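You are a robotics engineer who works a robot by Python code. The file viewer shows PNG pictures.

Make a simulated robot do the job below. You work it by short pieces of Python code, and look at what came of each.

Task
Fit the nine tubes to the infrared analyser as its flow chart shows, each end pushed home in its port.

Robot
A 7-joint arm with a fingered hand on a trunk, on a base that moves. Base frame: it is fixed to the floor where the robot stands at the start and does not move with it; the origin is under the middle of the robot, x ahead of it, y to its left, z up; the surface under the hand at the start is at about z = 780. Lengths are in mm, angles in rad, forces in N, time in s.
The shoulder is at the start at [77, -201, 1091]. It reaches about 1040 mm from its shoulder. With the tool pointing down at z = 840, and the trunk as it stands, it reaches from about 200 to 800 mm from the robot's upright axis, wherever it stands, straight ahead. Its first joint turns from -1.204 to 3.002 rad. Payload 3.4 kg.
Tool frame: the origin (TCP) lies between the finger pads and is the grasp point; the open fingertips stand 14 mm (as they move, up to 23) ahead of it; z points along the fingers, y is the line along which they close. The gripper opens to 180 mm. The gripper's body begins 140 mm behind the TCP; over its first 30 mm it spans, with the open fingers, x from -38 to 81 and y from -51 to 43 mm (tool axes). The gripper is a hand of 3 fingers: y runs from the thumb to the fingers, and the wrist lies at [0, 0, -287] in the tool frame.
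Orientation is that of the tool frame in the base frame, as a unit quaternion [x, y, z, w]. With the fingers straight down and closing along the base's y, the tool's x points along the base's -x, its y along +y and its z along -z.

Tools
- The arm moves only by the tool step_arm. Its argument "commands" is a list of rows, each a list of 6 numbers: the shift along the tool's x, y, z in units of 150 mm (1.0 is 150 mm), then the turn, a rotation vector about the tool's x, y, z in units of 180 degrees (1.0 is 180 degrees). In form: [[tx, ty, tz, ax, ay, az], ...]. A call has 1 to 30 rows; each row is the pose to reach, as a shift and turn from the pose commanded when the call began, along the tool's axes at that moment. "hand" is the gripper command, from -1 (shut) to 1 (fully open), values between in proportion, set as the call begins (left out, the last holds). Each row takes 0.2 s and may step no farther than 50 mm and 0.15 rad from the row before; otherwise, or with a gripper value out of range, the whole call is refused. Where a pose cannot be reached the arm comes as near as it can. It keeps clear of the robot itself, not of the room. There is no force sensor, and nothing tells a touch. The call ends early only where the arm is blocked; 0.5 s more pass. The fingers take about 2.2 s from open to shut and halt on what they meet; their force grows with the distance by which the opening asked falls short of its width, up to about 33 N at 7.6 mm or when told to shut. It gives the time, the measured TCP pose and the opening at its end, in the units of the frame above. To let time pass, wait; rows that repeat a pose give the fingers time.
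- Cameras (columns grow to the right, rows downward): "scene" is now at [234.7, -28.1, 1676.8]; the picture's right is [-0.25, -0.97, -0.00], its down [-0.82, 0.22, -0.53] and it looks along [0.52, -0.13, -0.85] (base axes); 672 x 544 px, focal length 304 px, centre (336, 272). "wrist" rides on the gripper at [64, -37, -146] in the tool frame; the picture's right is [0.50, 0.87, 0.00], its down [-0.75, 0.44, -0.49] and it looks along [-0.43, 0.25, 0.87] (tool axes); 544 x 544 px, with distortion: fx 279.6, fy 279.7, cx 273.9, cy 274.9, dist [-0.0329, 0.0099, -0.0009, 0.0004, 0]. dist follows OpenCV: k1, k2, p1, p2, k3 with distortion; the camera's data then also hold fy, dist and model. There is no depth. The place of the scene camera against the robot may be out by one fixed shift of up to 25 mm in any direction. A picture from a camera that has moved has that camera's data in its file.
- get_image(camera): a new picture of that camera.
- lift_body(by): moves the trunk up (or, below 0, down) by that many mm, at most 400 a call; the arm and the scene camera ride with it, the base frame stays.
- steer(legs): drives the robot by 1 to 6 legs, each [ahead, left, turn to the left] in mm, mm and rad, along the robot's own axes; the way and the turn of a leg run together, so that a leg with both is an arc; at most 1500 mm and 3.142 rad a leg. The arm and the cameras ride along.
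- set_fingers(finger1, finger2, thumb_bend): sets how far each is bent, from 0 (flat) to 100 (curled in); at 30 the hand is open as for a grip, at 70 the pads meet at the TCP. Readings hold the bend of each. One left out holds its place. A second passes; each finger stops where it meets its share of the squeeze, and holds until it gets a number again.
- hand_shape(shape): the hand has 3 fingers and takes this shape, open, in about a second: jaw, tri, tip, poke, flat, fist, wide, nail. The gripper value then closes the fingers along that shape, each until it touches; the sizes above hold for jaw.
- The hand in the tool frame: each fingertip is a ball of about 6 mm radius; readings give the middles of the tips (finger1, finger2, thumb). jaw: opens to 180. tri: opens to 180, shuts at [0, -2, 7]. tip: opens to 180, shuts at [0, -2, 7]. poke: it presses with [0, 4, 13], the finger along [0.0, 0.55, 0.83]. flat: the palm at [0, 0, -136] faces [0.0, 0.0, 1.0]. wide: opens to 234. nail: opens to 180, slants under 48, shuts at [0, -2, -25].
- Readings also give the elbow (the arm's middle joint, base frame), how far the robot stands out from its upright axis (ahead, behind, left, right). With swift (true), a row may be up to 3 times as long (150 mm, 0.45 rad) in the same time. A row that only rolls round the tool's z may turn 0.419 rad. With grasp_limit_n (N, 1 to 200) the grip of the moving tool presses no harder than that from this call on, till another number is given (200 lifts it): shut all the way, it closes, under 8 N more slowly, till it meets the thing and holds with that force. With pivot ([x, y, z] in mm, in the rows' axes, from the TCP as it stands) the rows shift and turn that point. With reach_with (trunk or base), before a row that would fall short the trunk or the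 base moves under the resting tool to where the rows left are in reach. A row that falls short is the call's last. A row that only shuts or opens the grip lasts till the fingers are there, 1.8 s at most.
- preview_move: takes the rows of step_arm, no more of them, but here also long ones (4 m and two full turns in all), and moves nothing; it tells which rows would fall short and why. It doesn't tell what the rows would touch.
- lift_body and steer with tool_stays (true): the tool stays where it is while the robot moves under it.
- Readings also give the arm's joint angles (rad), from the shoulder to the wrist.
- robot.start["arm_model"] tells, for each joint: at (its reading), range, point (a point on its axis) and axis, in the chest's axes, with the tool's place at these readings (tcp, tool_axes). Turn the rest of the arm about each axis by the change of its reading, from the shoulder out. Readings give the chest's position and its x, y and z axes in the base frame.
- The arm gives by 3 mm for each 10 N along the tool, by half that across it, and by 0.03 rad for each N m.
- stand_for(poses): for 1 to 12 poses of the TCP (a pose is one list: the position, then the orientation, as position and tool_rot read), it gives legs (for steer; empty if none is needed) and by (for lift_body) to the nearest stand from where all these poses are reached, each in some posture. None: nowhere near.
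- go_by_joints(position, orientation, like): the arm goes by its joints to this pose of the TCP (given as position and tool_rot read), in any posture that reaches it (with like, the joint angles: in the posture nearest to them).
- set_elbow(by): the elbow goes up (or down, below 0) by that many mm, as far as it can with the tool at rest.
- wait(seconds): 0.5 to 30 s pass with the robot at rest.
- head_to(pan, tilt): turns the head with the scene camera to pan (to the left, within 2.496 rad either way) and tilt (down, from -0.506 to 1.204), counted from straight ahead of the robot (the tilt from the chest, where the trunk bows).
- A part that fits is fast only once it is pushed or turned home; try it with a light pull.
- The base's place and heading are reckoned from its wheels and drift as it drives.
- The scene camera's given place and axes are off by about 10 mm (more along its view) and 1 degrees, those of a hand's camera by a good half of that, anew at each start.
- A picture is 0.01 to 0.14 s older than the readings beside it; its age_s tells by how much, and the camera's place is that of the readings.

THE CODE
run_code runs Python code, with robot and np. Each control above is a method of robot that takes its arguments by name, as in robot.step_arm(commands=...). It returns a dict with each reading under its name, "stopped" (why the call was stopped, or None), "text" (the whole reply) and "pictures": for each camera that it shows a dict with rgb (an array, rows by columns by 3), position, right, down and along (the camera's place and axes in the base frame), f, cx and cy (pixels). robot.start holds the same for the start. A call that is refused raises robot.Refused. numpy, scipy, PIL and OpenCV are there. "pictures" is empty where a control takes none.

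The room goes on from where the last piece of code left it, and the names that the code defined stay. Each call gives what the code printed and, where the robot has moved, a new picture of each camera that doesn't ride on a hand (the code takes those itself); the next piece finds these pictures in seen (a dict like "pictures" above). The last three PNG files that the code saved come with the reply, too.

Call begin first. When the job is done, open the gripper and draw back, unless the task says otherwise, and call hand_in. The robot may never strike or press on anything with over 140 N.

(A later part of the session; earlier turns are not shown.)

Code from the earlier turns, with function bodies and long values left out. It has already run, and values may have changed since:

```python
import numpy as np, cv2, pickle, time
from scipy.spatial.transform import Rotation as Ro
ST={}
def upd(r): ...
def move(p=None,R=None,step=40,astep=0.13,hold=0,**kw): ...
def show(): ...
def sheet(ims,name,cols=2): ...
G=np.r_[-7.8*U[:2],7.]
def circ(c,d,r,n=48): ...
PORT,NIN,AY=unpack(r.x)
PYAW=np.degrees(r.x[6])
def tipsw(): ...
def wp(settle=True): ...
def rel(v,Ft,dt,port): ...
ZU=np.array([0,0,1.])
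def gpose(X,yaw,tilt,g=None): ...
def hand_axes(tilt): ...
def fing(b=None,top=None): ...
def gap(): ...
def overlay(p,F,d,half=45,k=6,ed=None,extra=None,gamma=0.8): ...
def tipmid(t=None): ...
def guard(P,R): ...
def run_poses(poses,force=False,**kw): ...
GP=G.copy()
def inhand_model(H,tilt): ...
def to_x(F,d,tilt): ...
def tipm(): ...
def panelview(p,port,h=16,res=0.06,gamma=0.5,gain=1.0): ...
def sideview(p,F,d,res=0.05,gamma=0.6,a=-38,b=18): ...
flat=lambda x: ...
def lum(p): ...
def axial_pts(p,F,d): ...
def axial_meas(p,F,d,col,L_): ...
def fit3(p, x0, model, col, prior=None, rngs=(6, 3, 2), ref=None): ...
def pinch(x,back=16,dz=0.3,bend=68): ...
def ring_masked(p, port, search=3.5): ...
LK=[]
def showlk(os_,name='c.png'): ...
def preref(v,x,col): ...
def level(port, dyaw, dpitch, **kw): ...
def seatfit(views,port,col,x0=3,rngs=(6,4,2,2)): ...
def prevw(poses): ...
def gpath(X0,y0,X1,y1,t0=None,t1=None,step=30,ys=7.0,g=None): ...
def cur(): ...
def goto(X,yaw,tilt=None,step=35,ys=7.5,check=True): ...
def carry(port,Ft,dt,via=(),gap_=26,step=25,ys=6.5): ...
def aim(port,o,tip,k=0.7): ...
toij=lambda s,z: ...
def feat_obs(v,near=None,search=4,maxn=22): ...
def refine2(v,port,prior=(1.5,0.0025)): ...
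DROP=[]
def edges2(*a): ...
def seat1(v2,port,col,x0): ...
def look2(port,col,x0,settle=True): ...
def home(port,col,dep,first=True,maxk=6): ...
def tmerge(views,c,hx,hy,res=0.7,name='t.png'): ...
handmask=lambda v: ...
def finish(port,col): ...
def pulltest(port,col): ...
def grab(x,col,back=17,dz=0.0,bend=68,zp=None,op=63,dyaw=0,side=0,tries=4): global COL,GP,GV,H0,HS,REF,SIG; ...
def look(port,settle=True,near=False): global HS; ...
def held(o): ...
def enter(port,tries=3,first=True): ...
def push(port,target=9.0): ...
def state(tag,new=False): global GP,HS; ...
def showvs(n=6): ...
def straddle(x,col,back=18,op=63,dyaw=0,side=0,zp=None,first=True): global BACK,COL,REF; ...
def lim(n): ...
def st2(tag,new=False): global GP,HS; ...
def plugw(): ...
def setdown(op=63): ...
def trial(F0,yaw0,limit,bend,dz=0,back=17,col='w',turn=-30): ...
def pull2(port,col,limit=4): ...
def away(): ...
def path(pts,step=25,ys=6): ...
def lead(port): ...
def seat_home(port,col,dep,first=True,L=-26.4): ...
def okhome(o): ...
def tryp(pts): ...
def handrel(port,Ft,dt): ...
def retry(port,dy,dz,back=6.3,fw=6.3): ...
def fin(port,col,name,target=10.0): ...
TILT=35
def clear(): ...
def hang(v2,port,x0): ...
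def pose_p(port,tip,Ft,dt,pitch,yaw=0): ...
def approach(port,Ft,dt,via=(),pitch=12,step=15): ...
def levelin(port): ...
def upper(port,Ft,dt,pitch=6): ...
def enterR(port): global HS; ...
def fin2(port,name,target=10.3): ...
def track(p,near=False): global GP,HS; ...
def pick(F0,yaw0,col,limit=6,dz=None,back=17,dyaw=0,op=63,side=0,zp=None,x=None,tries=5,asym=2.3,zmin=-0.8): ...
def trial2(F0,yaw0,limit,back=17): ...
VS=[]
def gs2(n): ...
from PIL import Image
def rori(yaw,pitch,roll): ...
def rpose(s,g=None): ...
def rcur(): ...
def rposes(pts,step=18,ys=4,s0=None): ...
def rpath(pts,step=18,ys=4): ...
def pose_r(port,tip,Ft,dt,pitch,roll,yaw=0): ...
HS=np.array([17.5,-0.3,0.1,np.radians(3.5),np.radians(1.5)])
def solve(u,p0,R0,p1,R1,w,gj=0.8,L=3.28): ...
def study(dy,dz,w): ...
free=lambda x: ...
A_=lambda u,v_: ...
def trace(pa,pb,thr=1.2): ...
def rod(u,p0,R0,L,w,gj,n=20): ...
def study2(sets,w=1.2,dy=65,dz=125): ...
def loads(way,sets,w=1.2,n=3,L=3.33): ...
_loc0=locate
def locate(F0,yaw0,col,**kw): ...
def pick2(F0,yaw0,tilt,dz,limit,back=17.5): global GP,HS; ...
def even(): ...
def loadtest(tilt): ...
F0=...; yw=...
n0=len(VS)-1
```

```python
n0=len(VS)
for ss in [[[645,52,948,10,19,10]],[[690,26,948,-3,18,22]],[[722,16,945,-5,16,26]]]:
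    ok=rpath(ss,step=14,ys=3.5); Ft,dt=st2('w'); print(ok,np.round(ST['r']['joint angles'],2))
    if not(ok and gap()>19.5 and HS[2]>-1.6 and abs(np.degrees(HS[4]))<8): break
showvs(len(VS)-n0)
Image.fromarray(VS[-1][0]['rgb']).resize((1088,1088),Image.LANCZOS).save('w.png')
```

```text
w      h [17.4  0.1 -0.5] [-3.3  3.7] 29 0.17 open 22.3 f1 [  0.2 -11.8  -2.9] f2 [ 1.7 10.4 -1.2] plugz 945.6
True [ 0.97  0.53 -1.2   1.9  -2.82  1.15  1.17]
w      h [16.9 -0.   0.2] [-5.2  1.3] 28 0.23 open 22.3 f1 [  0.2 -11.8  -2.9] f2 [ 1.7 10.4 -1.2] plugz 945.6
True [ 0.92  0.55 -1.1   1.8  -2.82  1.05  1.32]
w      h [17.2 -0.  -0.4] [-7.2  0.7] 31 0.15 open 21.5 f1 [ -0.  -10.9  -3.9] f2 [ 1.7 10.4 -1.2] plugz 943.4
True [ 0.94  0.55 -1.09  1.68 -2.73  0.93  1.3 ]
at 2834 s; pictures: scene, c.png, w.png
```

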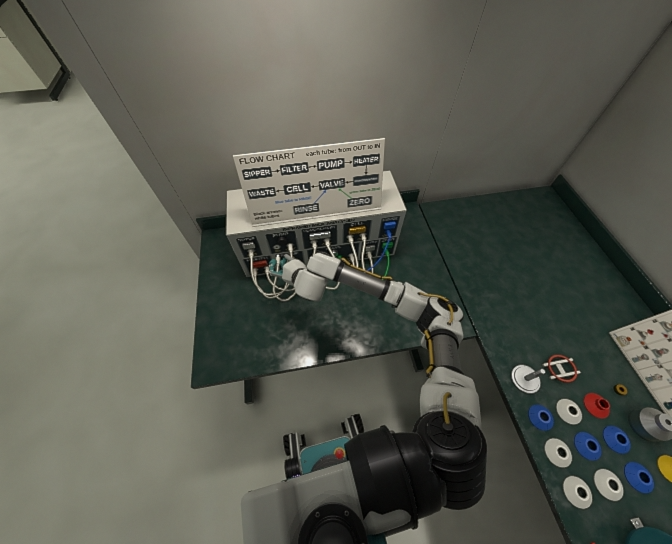

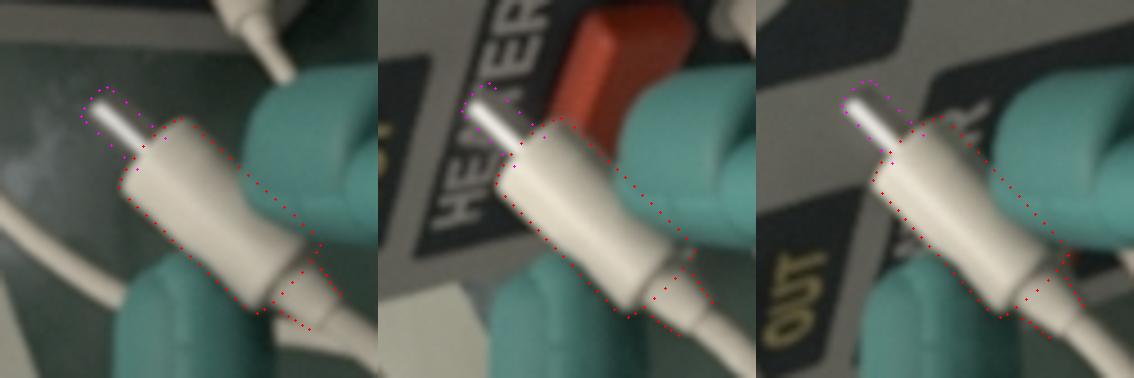

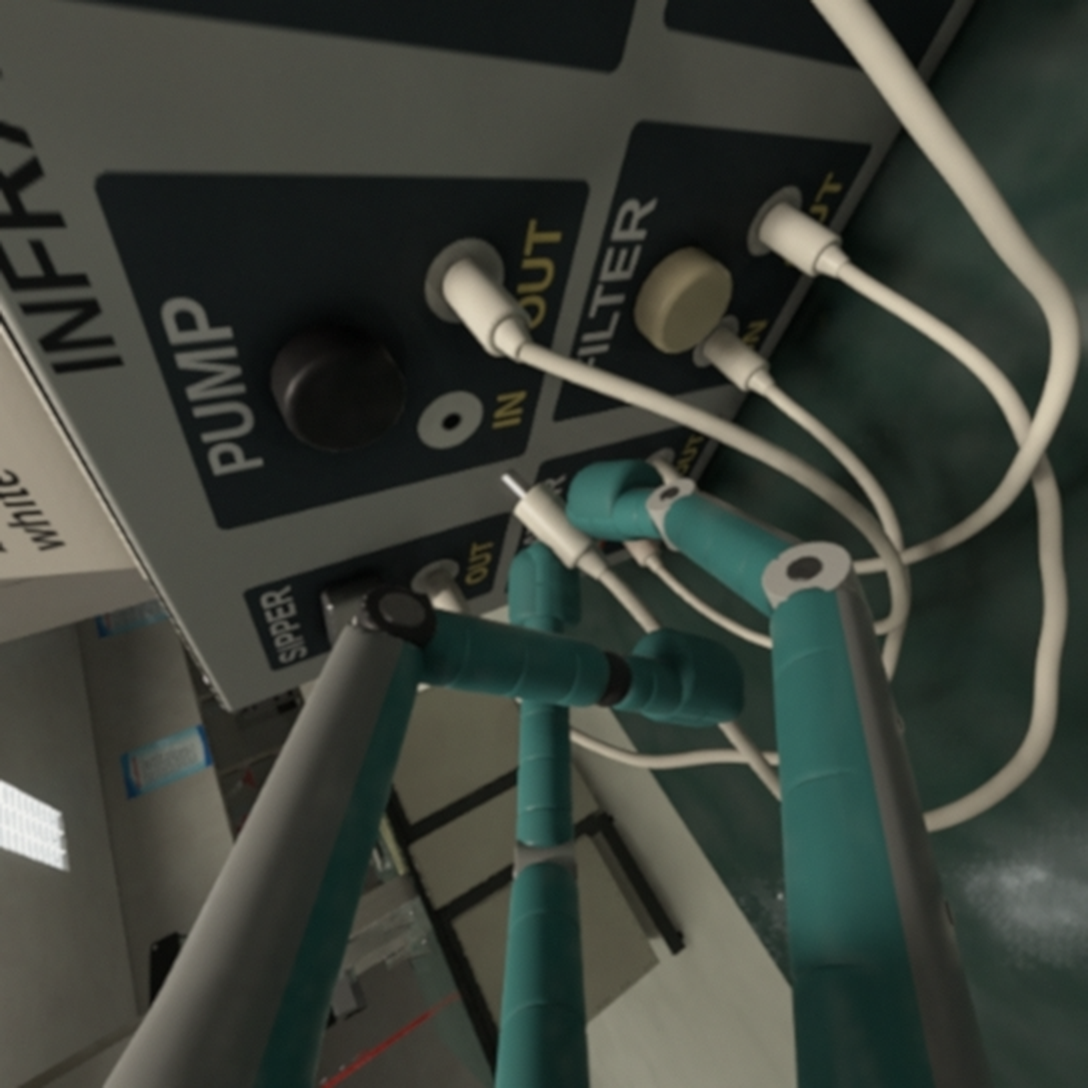

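```python
n0=len(LK)
P,R=pose_r('PUMP_I',-11,Ft,dt,8,33,yaw=-3); move(P,R,step=5,astep=0.04)
o=look('PUMP_I'); print(clear(),np.round(ST['r']['joint angles'],2),rcur().round(1),((np.array(ST['r']['fingertips'])-G)@hand_axes(TILT))[:2].round(1))
def big(o,port='PUMP_I'):
    overlay(o['v'],o['v']['tp']+o['v']['tR']@o['Ft'],o['v']['tR']@o['dt'],half=42,k=10,gamma=0.6,extra=circ(PORT[port],NIN,12.7,36)).save('c.png')
big(o)
```

```text
h [17.3  0.3 -0.4] [-7.   1.3] 27 0.15 ax 0.1 | tip [-11.3  -1.1   0.4] [2.9 8.7] n 22 give [-0.2 -0.9 -0. ] open 21.5
knuckle 61.7 cam 99.6 tilt 52.7 [ 1.    0.59 -1.11  1.53 -2.38  0.73  1.08] [740.7  14.3 953.5  -0.7  11.3  31.9] [[ -0.  -10.9  -3.9]
 [  1.7  10.4  -1.2]]
at 2836 s; pictures: scene, c.png
```

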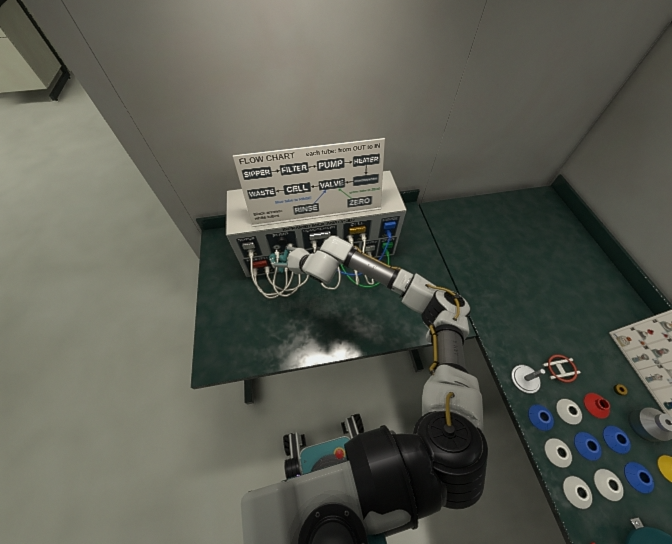

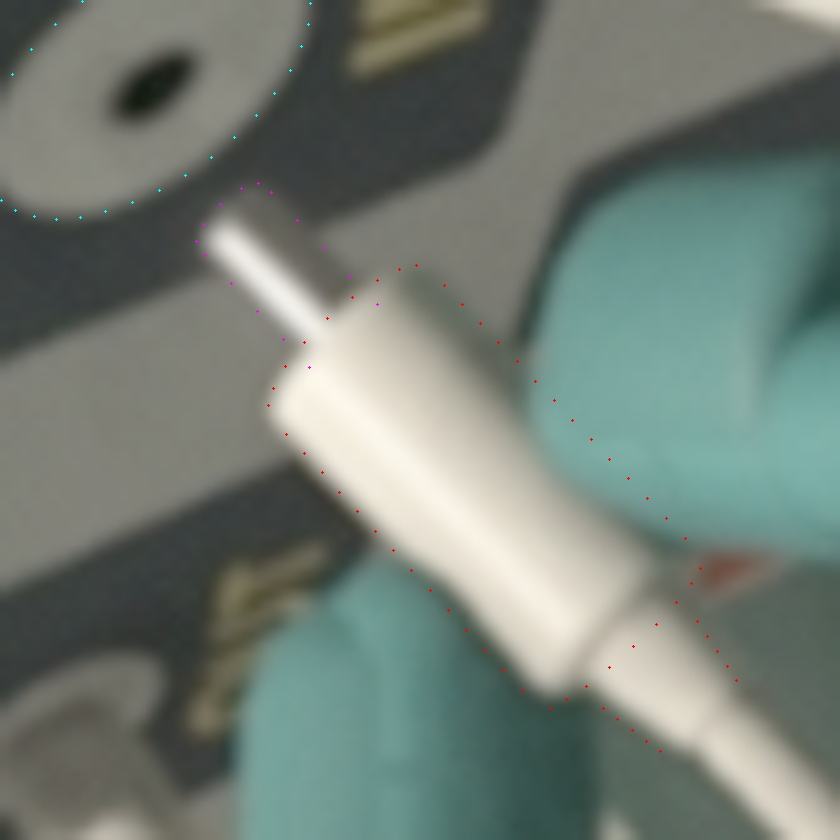

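```python
e=o['e']; tipc=ST['cp']+ST['cR']@(o['Ft']+12*o['dt'])
Rr=Ro.from_rotvec(np.radians(0.7)*ZU+np.radians(-3.0)*AY).as_matrix()
P=tipc+Rr@(ST['cp']-tipc)-AY*e[1]-ZU*e[2]+NIN*(-8.3-e[0]); move(P,Rr@ST['cR'],step=2,astep=0.03)
o=look('PUMP_I'); big(o); print(((np.array(ST['r']['fingertips'])-G)@hand_axes(TILT))[:2].round(1))
```

```text
h [17.1  0.  -0.2] [-7.3  1.2] 31 0.22 ax 0.1 | tip [-8.5 -0.6 -0.4] [2.6 5.5] n 22 give [-0.3 -1.8 -0.3] open 21.5
[[ -0.  -10.9  -3.9]
 [  1.7  10.4  -1.2]]
at 2837 s; pictures: scene, c.png
```

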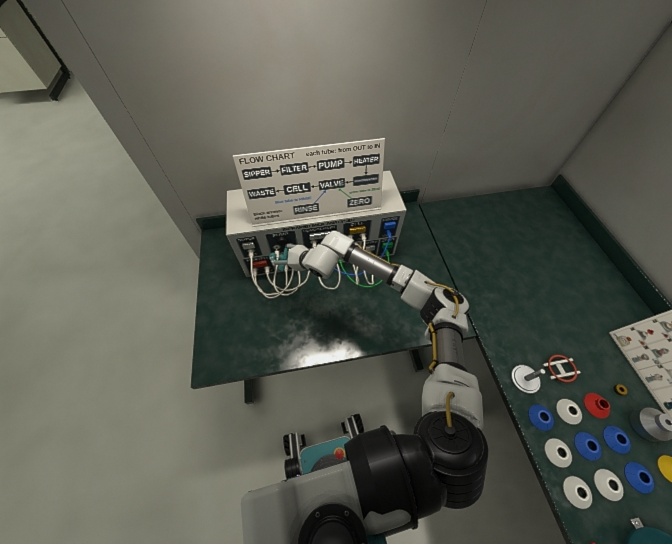

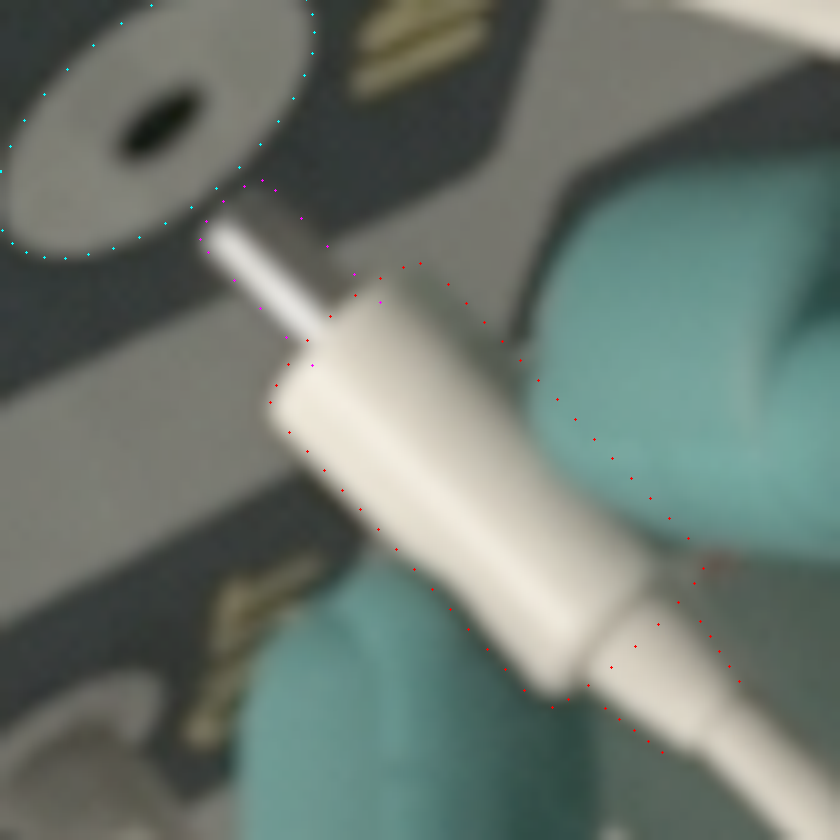

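```python
Ft,dt=o['Ft'],o['dt']; e=o['e']; H1=HS.copy()
move(ST['cp']-AY*e[1]-ZU*e[2]+NIN*(-3.0-e[0]),step=2)
o=handrel('PUMP_I',Ft,dt); big(o); print(round(gap(),1))
Image.fromarray(o['v']['rgb']).resize((1088,1088),Image.LANCZOS).save('w.png')
```

```text
fixed tip [-2.9  1.   0.2] [2.7 5.6] n 18 give [-0.2 -0.9 -0.1] open 21.5
21.5
at 2839 s; pictures: scene, c.png, w.png
```

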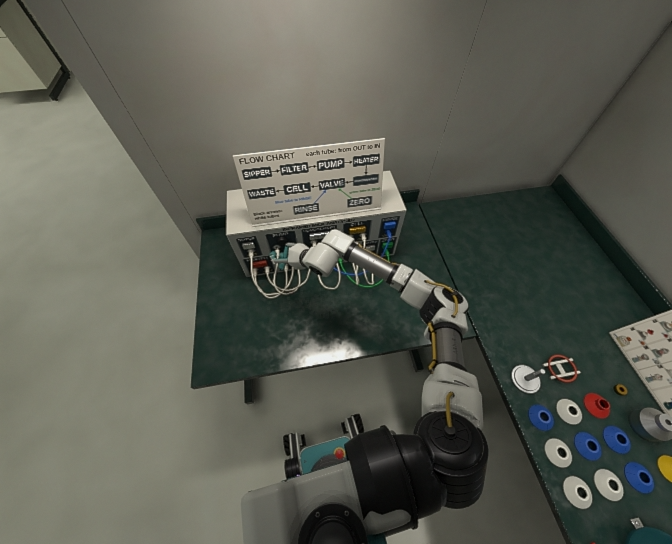

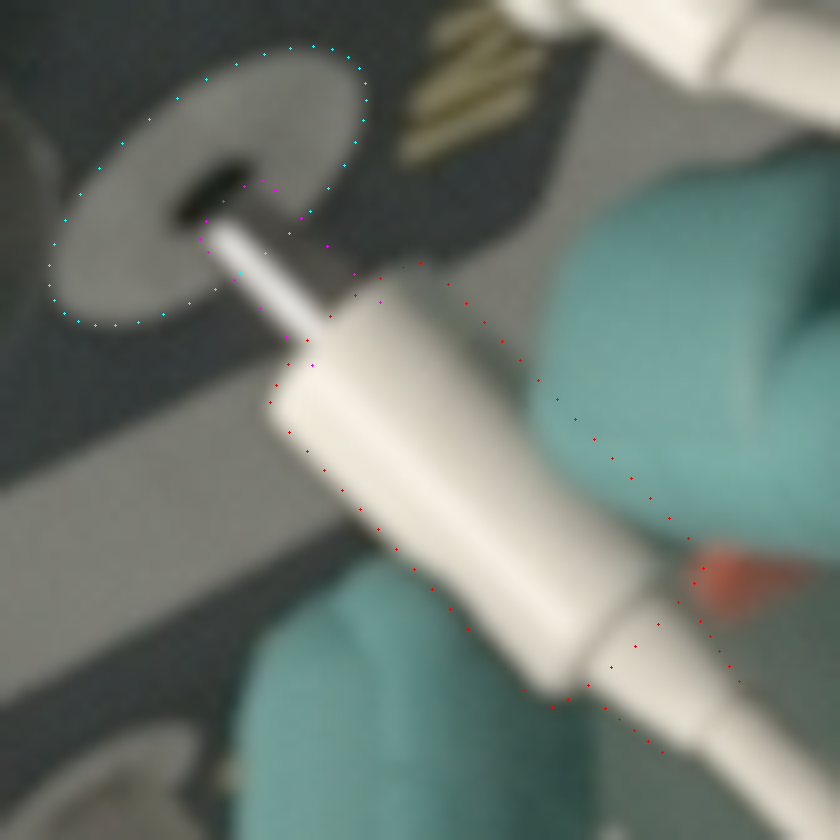

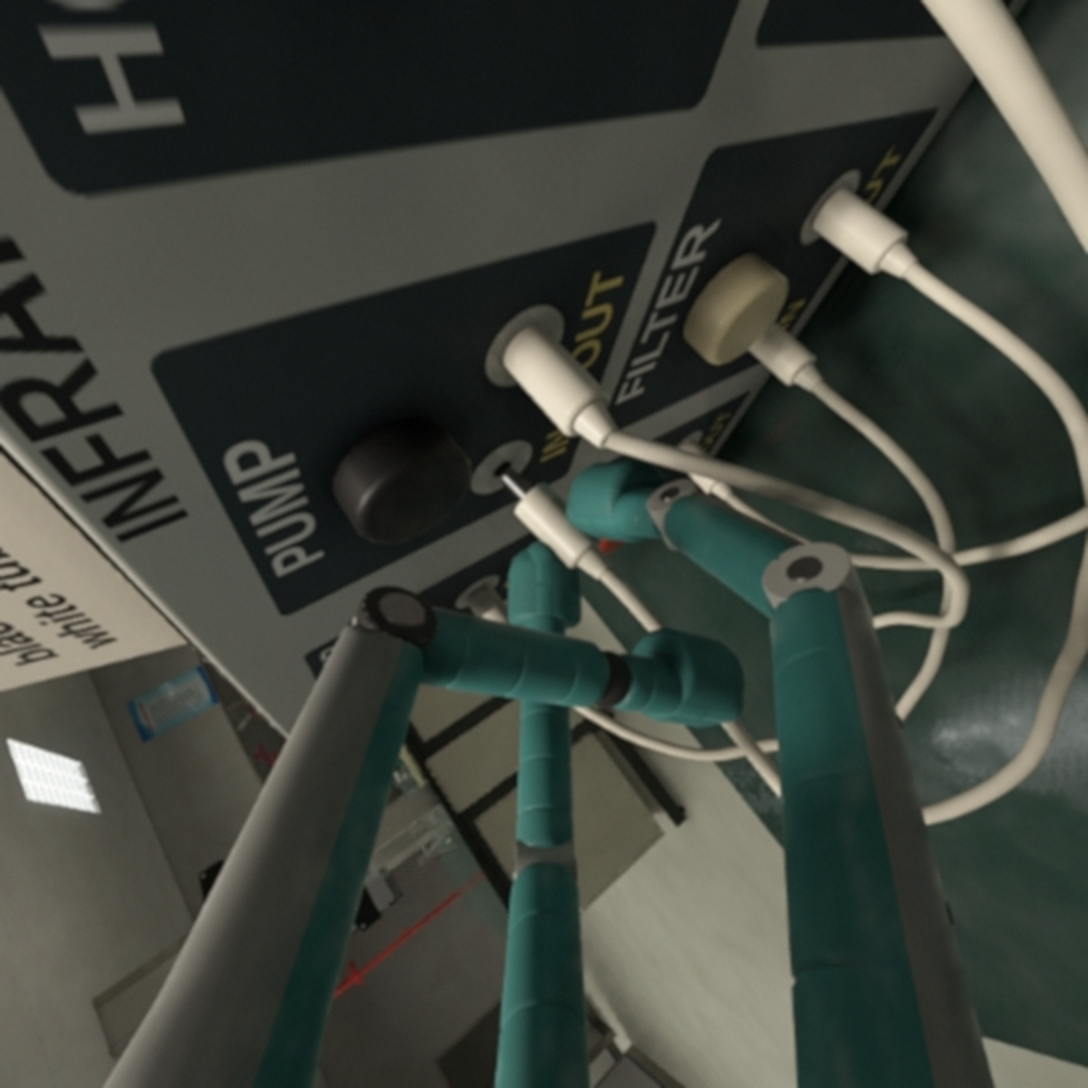

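```python
e=o['e']; P0=ST['cp']-AY*0.6-ZU*0.0; n0=len(LK)
run_poses([(P0+NIN*(t-e[0]),ST['cR']) for t in (-2.2,-1.2,0,1,2,3.0)]); o=look('PUMP_I',near=True); big(o)
e2,a2=rel(o['v'],Ft,dt,'PUMP_I'); print('fixed',e2.round(1),a2.round(1),((np.array(ST['r']['fingertips'])-G)@hand_axes(TILT))[:2].round(1))
```

```text
h [17.3  0.  -0.3] [-7.9  2.5] 33 0.15 ax 3.6 | tip [3.  0.8 0.1] [3.7 6.3] n 18 give [-0.4 -1.  -0.6] open 21.5
fixed [ 2.8  0.2 -0.3] [2.6 5.5] [[ -0.  -10.9  -3.9]
 [  1.7  10.4  -1.2]]
at 2841 s; pictures: scene, c.png
```

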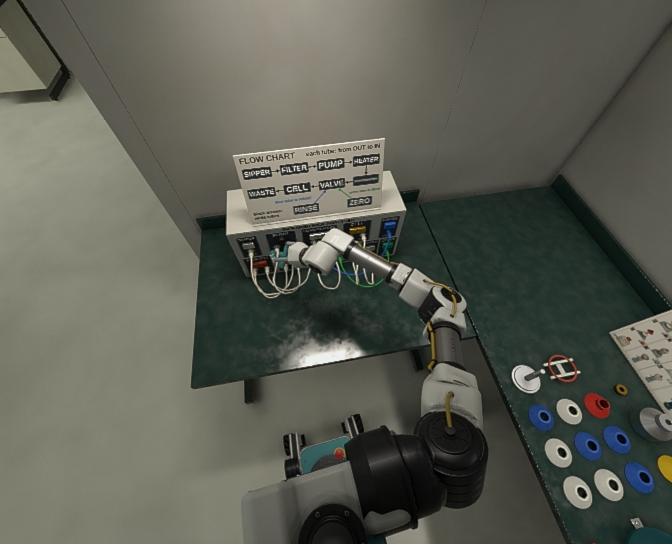

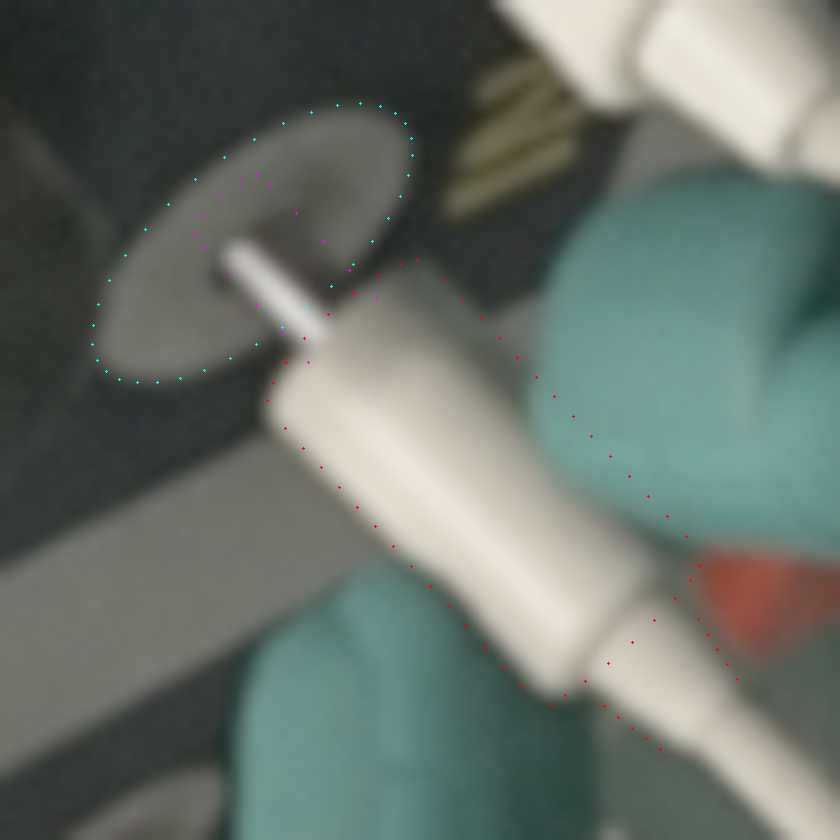

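```python
n0=len(LK); ps=[]
for k in (1,2,3):
    P,R=level('PUMP_I',-2.2*k/3,-3.8*k/3); ps.append((P+NIN*2.4*k/3,R))
run_poses(ps); DROP[:]=[1]
try:
    o=look('PUMP_I',near=True)
    for k in range(3):
        h0=HS[0]; d0=o['e'][0]
        if d0>8.8 or gap()<20 or HS[2]<-2.5 or d0<4.3: break
        move(ST['cp']+NIN*2.0,step=1.0); o=look('PUMP_I',near=True)
        if o['e'][0]-d0<0.7 or HS[0]<h0-1.0: break
finally: DROP[:]=[]
print(clear()); showlk(LK[n0:][-4:])
Image.fromarray(o['v']['rgb']).resize((1088,1088),Image.LANCZOS).save('w.png')
```

```text
h [17.1 -0.  -0.4] [-8.6  3.1] 23 0.17 ax 0.6 | tip [ 5.3  0.1 -0.1] [2.5 2.7] n 14 give [-0.3 -2.  -0.5] open 21.5
  h [17.1  0.  -0.4] [-8.7  3.4] 23 0.23 ax nan | tip [7.2 0.8 0.2] [2.6 2.8] n 14 give [-0.4 -1.4 -0.3] open 21.5
  h [17.1  0.4 -0.6] [-9.4  3.2] 23 0.25 ax nan | tip [8.6 0.9 0.2] [3.1 2.2] n 15 give [-0.7 -1.5  0. ] open 22.2
  h [16.3  0.4 -0.6] [-9.1  3.1] 25 0.22 ax nan | tip [8.6 1.2 0.4] [2.9 2.3] n 15 give [-2.  -1.   0.3] open 22.2
knuckle 28.4 cam 59.7 tilt 45.2
at 2848 s; pictures: scene, c.png, w.png
```

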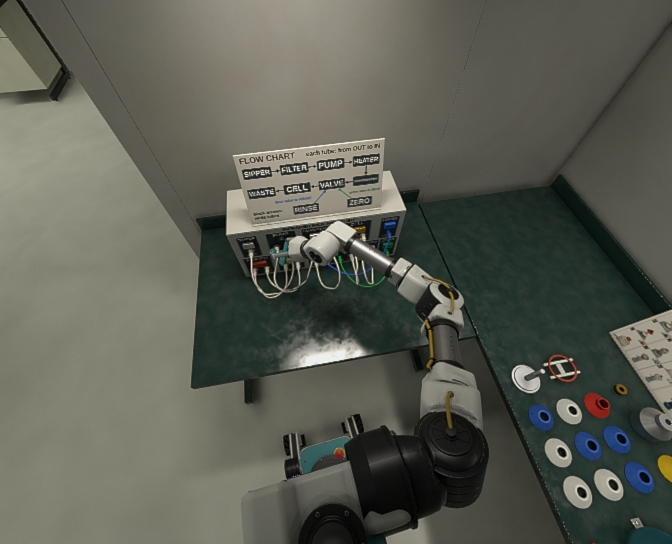

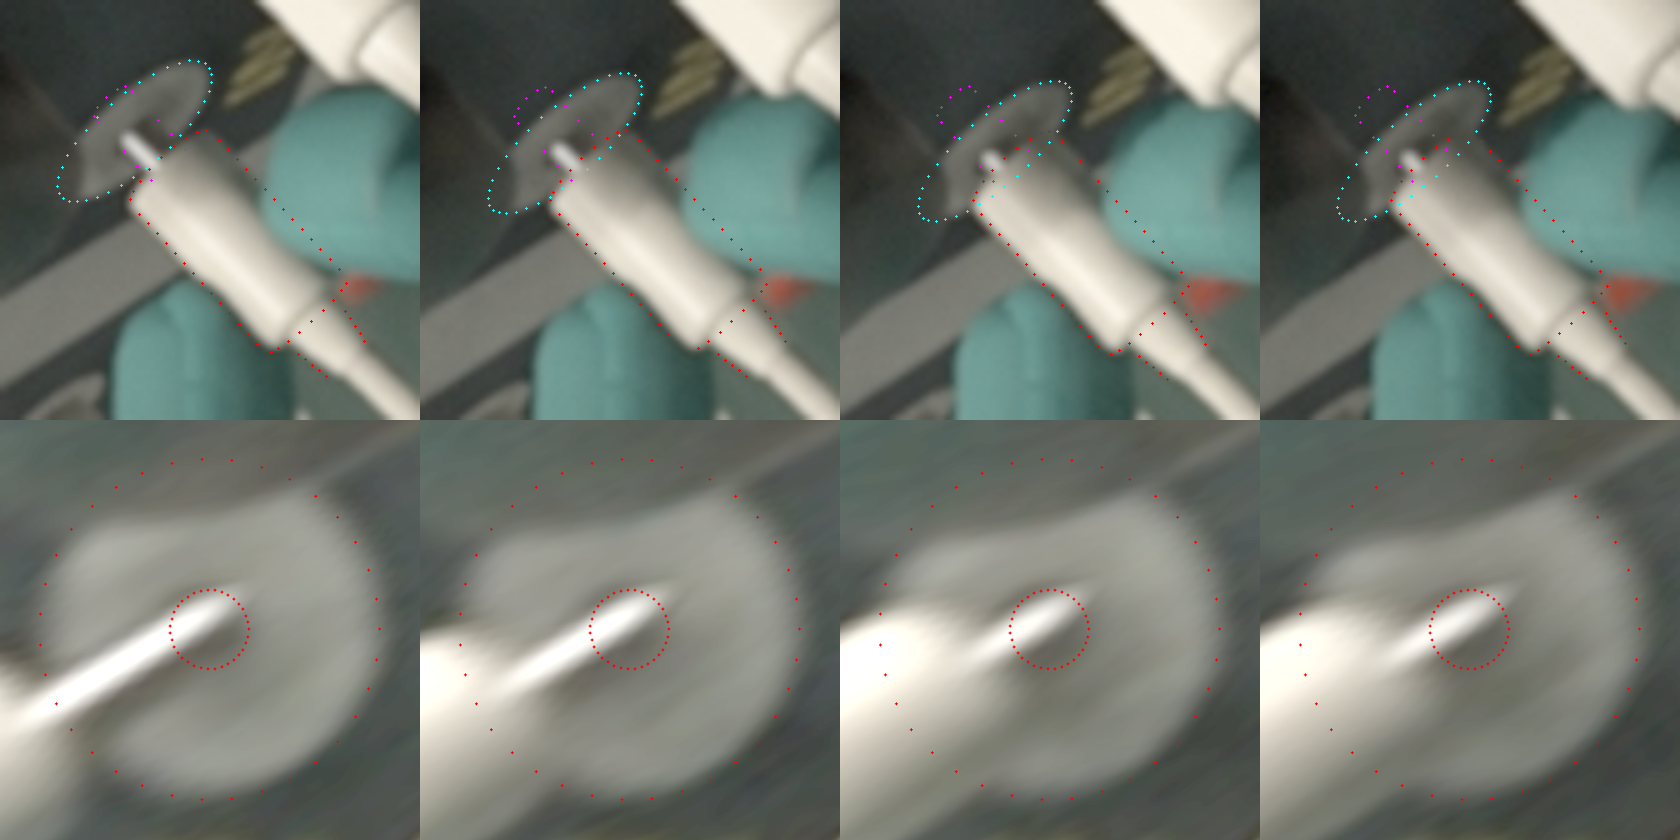

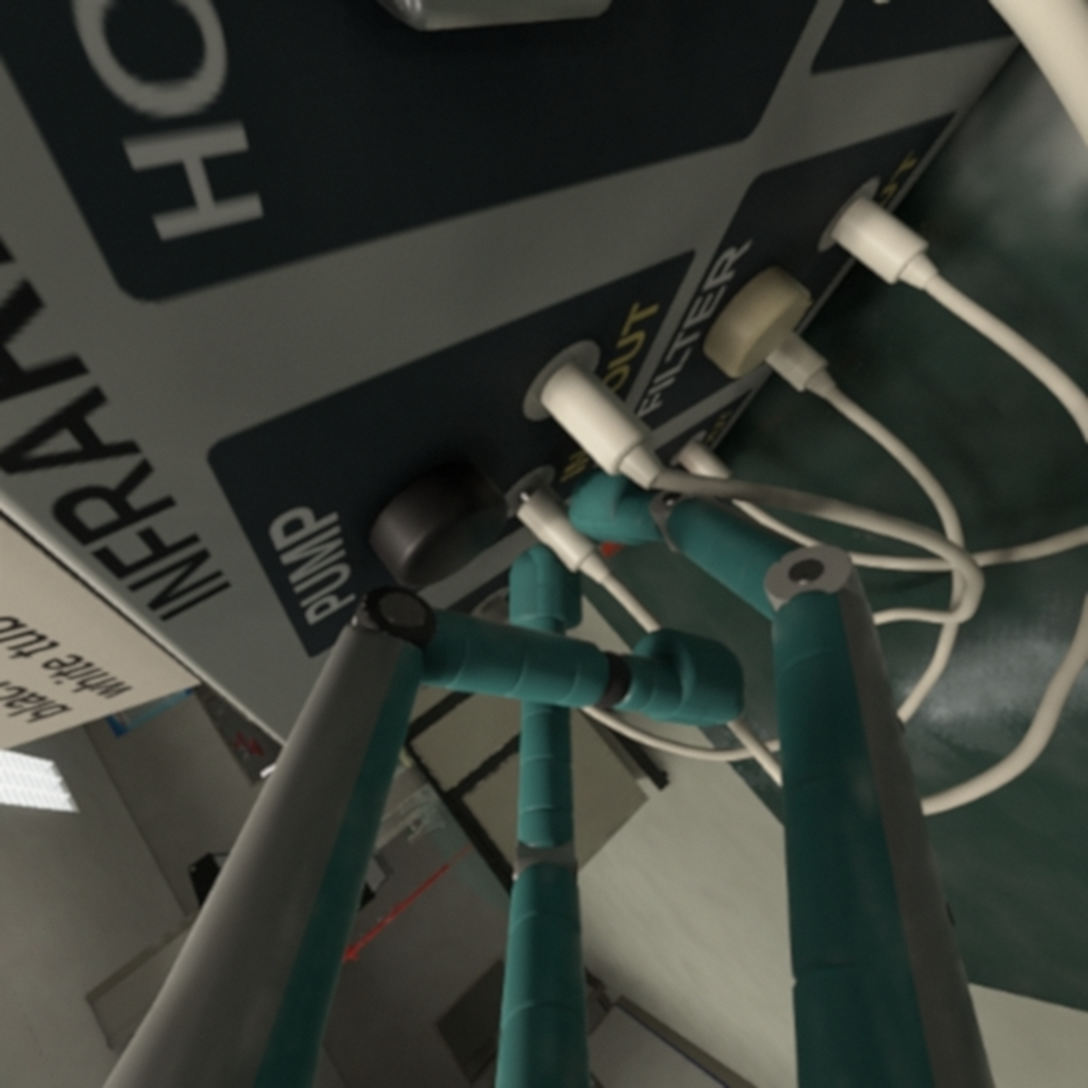

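```python
n0=len(LK)
P,R=level('PUMP_I',-1.8,-1.2); move(P-AY*0.3,R,astep=0.02); DROP[:]=[1]
try:
    o=look('PUMP_I',near=True)
    for k in range(2):
        h0=HS[0]
        if o['e'][0]>11.2 or HS[0]<14.5 or gap()<20.3 or HS[2]<-2.5: break
        move(ST['cp']+NIN*1.3,step=0.7); o=look('PUMP_I',near=True)
finally: DROP[:]=[]
print(clear()); showlk(LK[n0:][-4:])
```

```text
h [16.2 -0.1  0. ] [-8.7  3.3] 23 0.18 ax nan | tip [ 8.6  0.3 -0. ] [1.  1.4] n 11 give [-1.5 -1.1 -0.2] open 21.1
  h [16.4 -0.1  0.5] [-8.5  2.4] 23 0.22 ax nan | tip [ 8.5  0.  -0.3] [0.3 0.7] n 11 give [-2.4 -1.  -0.1] open 20.9
  h [15.6  0.1 -0.1] [-8.7  2.7] 22 0.21 ax nan | tip [ 8.7  0.2 -0.2] [0.5 0.8] n 12 give [-2.8 -1.   0.2] open 20.4
knuckle 22.8 cam 50.6 tilt 43.8
at 2851 s; pictures: scene, c.png
```

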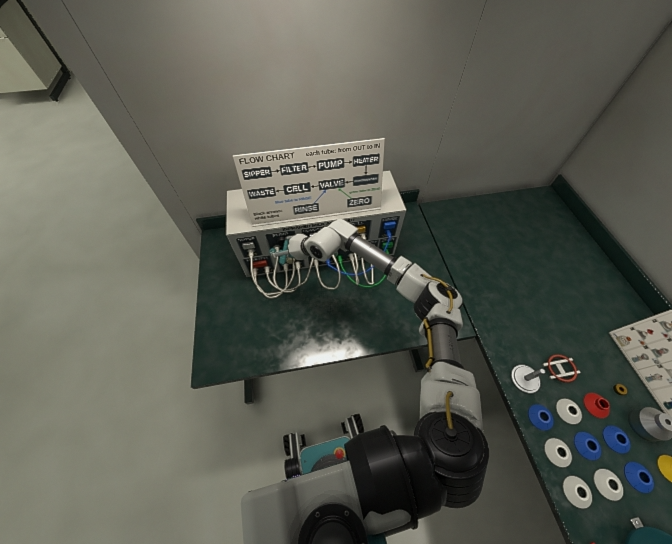

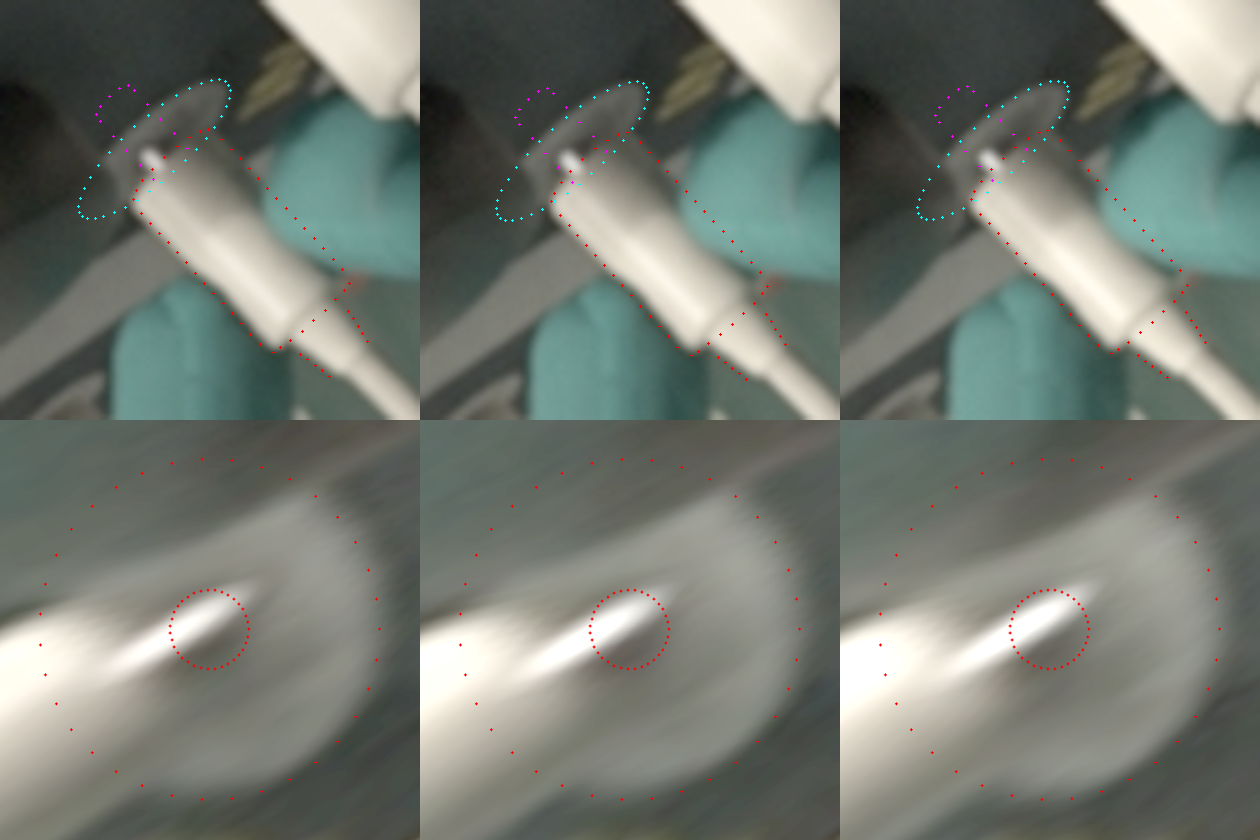

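```python
n0=len(LK); move(ST['cp']-NIN*1.6,step=0.8); fing(65); Xp=PORT['PUMP_I']
s=rcur(); print(s.round(1))
s1=s.copy(); s1[:3]=s[:3]-NIN*14
ok=rpath([s1,np.r_[Xp-NIN*40+ZU*0.5,PYAW,0,0]],step=4,ys=4); fing(64); print(ok,cur())
o=look2('PUMP_I','w',3.3)
showlk(LK[n0:])
Image.fromarray(o['v']['rgb']).resize((1088,1088),Image.LANCZOS).save('w.png')
```

```text
[764.4   9.8 957.2   3.9   3.4  32.6]
True (array([741.819,  14.077, 955.568]), np.float64(-4.2705578492856295), np.float64(35.0))
  seat gap -18.7 [-2.4 -0.3] 7 0.42 | tips [-42.6  -1.   -2.5] give [-0.5 -1.  -0.8] open 33.3 n 22
at 2858 s; pictures: scene, c.png, w.png
```

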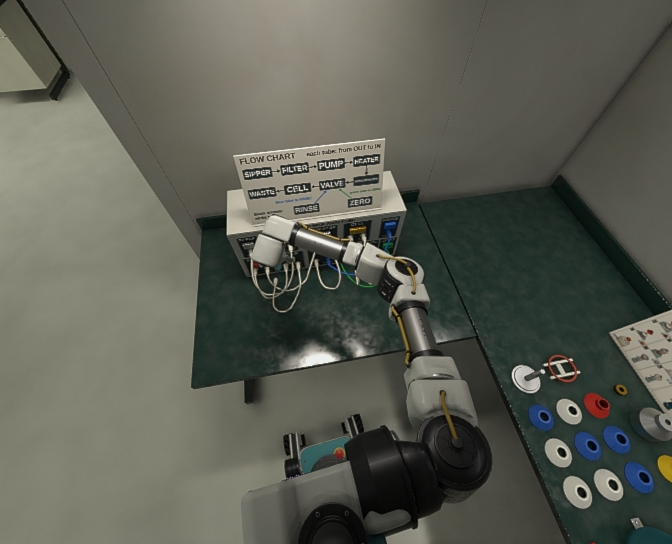

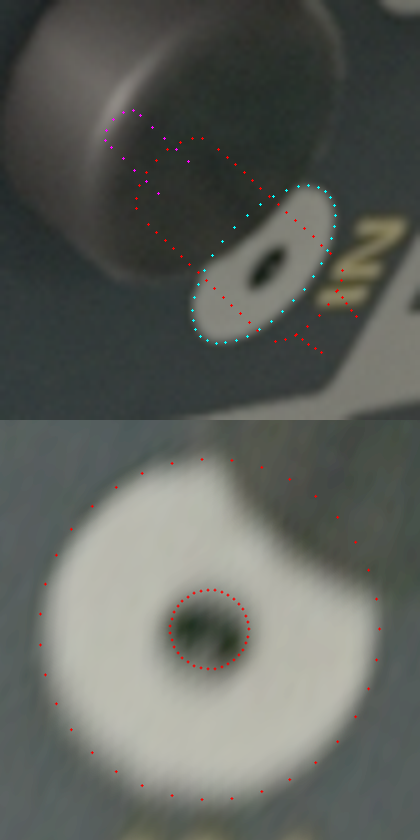

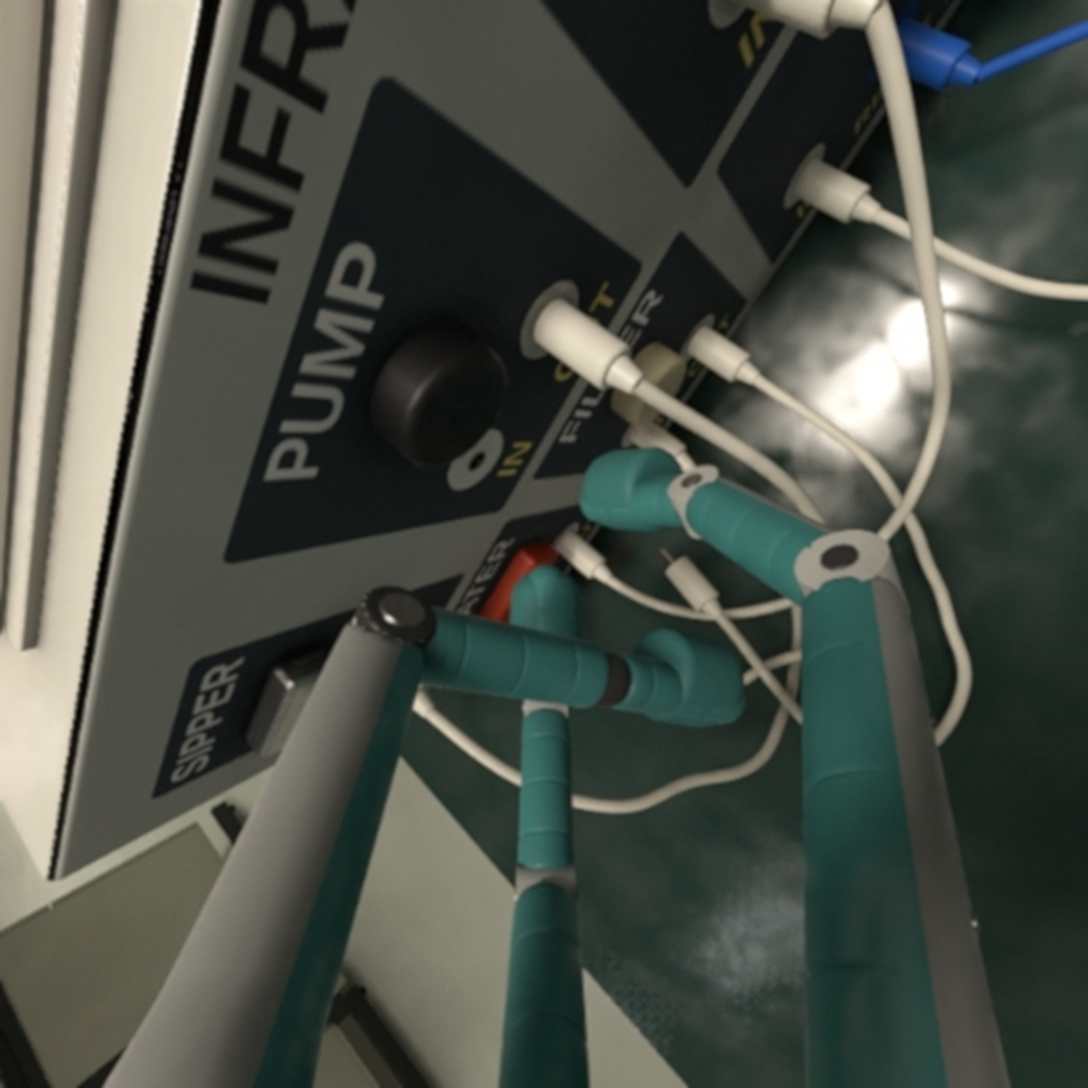

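```python
fing(63); ok=rpath([[690,30,985,0,-3,0],[600,110,985,5,-8,0]],step=25,ys=6); print(ok)
va=wp()
ok=rpath([[604,25,900,50,-3,0]],step=25,ys=6); print(ok,np.round(ST['r']['joint angles'],2))
vb=wp(); sheet([Image.fromarray(p_['rgb']).resize((980,980),Image.LANCZOS) for p_ in (va,vb)],'w.png',2)
```

```text
True
True [ 1.2   0.62 -1.4   1.6  -1.95  0.96  0.12]
at 2865 s; pictures: scene, w.png
```

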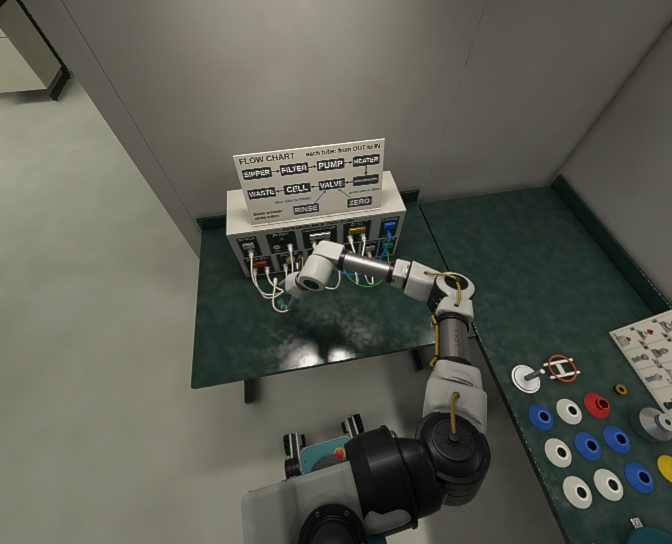

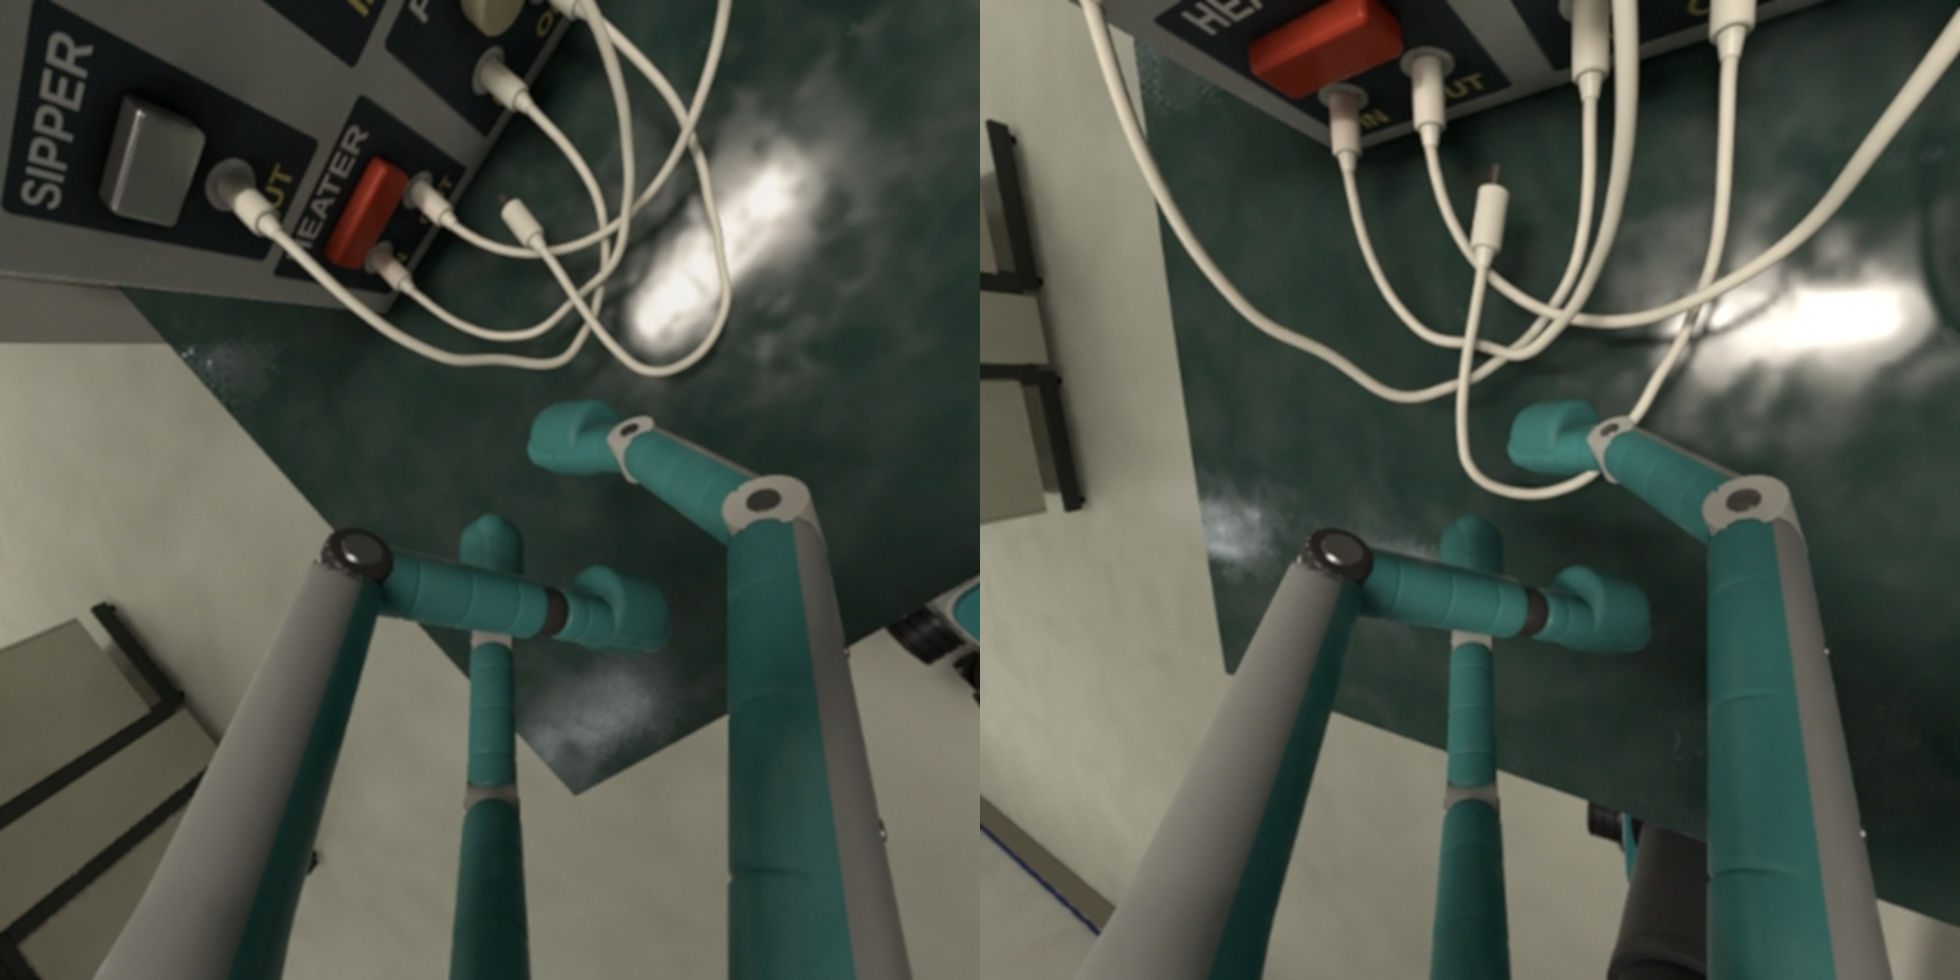

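```python
k=544/980
tr_=trace([(540,247),(575,297),(600,335),(625,362),(655,372),(690,362),(718,332),(726,290),(718,230),(700,150)],[(1474,310),(1465,370),(1461,420),(1468,465),(1495,489)]); print(tr_)
pts=np.array([[p_ for p_ in t_ if p_[2]<850][0] for t_ in tr_ if any(p_[2]<850 for p_ in t_)]); o_=np.argsort(pts[:,0]); yy=np.interp(612,pts[o_,0],pts[o_,1]); zz=np.interp(612,pts[o_,0],pts[o_,2]); print(yy,zz)
assert 60<yy<80 and 815<zz<840
ok=rpath([[598,yy,882,5,-12,0],[610,yy,848,-3,-15,0]],step=15,ys=6); v1=wp()
ok=rpath([[610,yy,zz-14,-3,-15,0]],step=8); lim(5); fing(71); print(gap())
ok=rpath([[602,yy-4,858,2,-12,0]],step=8,ys=4); v2_=wp(); print(gap())
sheet([Image.fromarray(p_['rgb']).resize((900,900),Image.LANCZOS) for p_ in (v1,v2_)],'w.png',2)
```

```text
[[[676.0, 57.0, 835.0]], [[649.0, 64.0, 836.0]], [[626.0, 70.0, 835.0]], [[604.0, 68.0, 835.0], [620.0, -2.0, 962.0]], [[590.0, 58.0, 829.0], [610.0, 3.0, 939.0]]]
68.72727272727273 835.0
13.747363383572866
9.753460924205315
at 2873 s; pictures: scene, w.png
```

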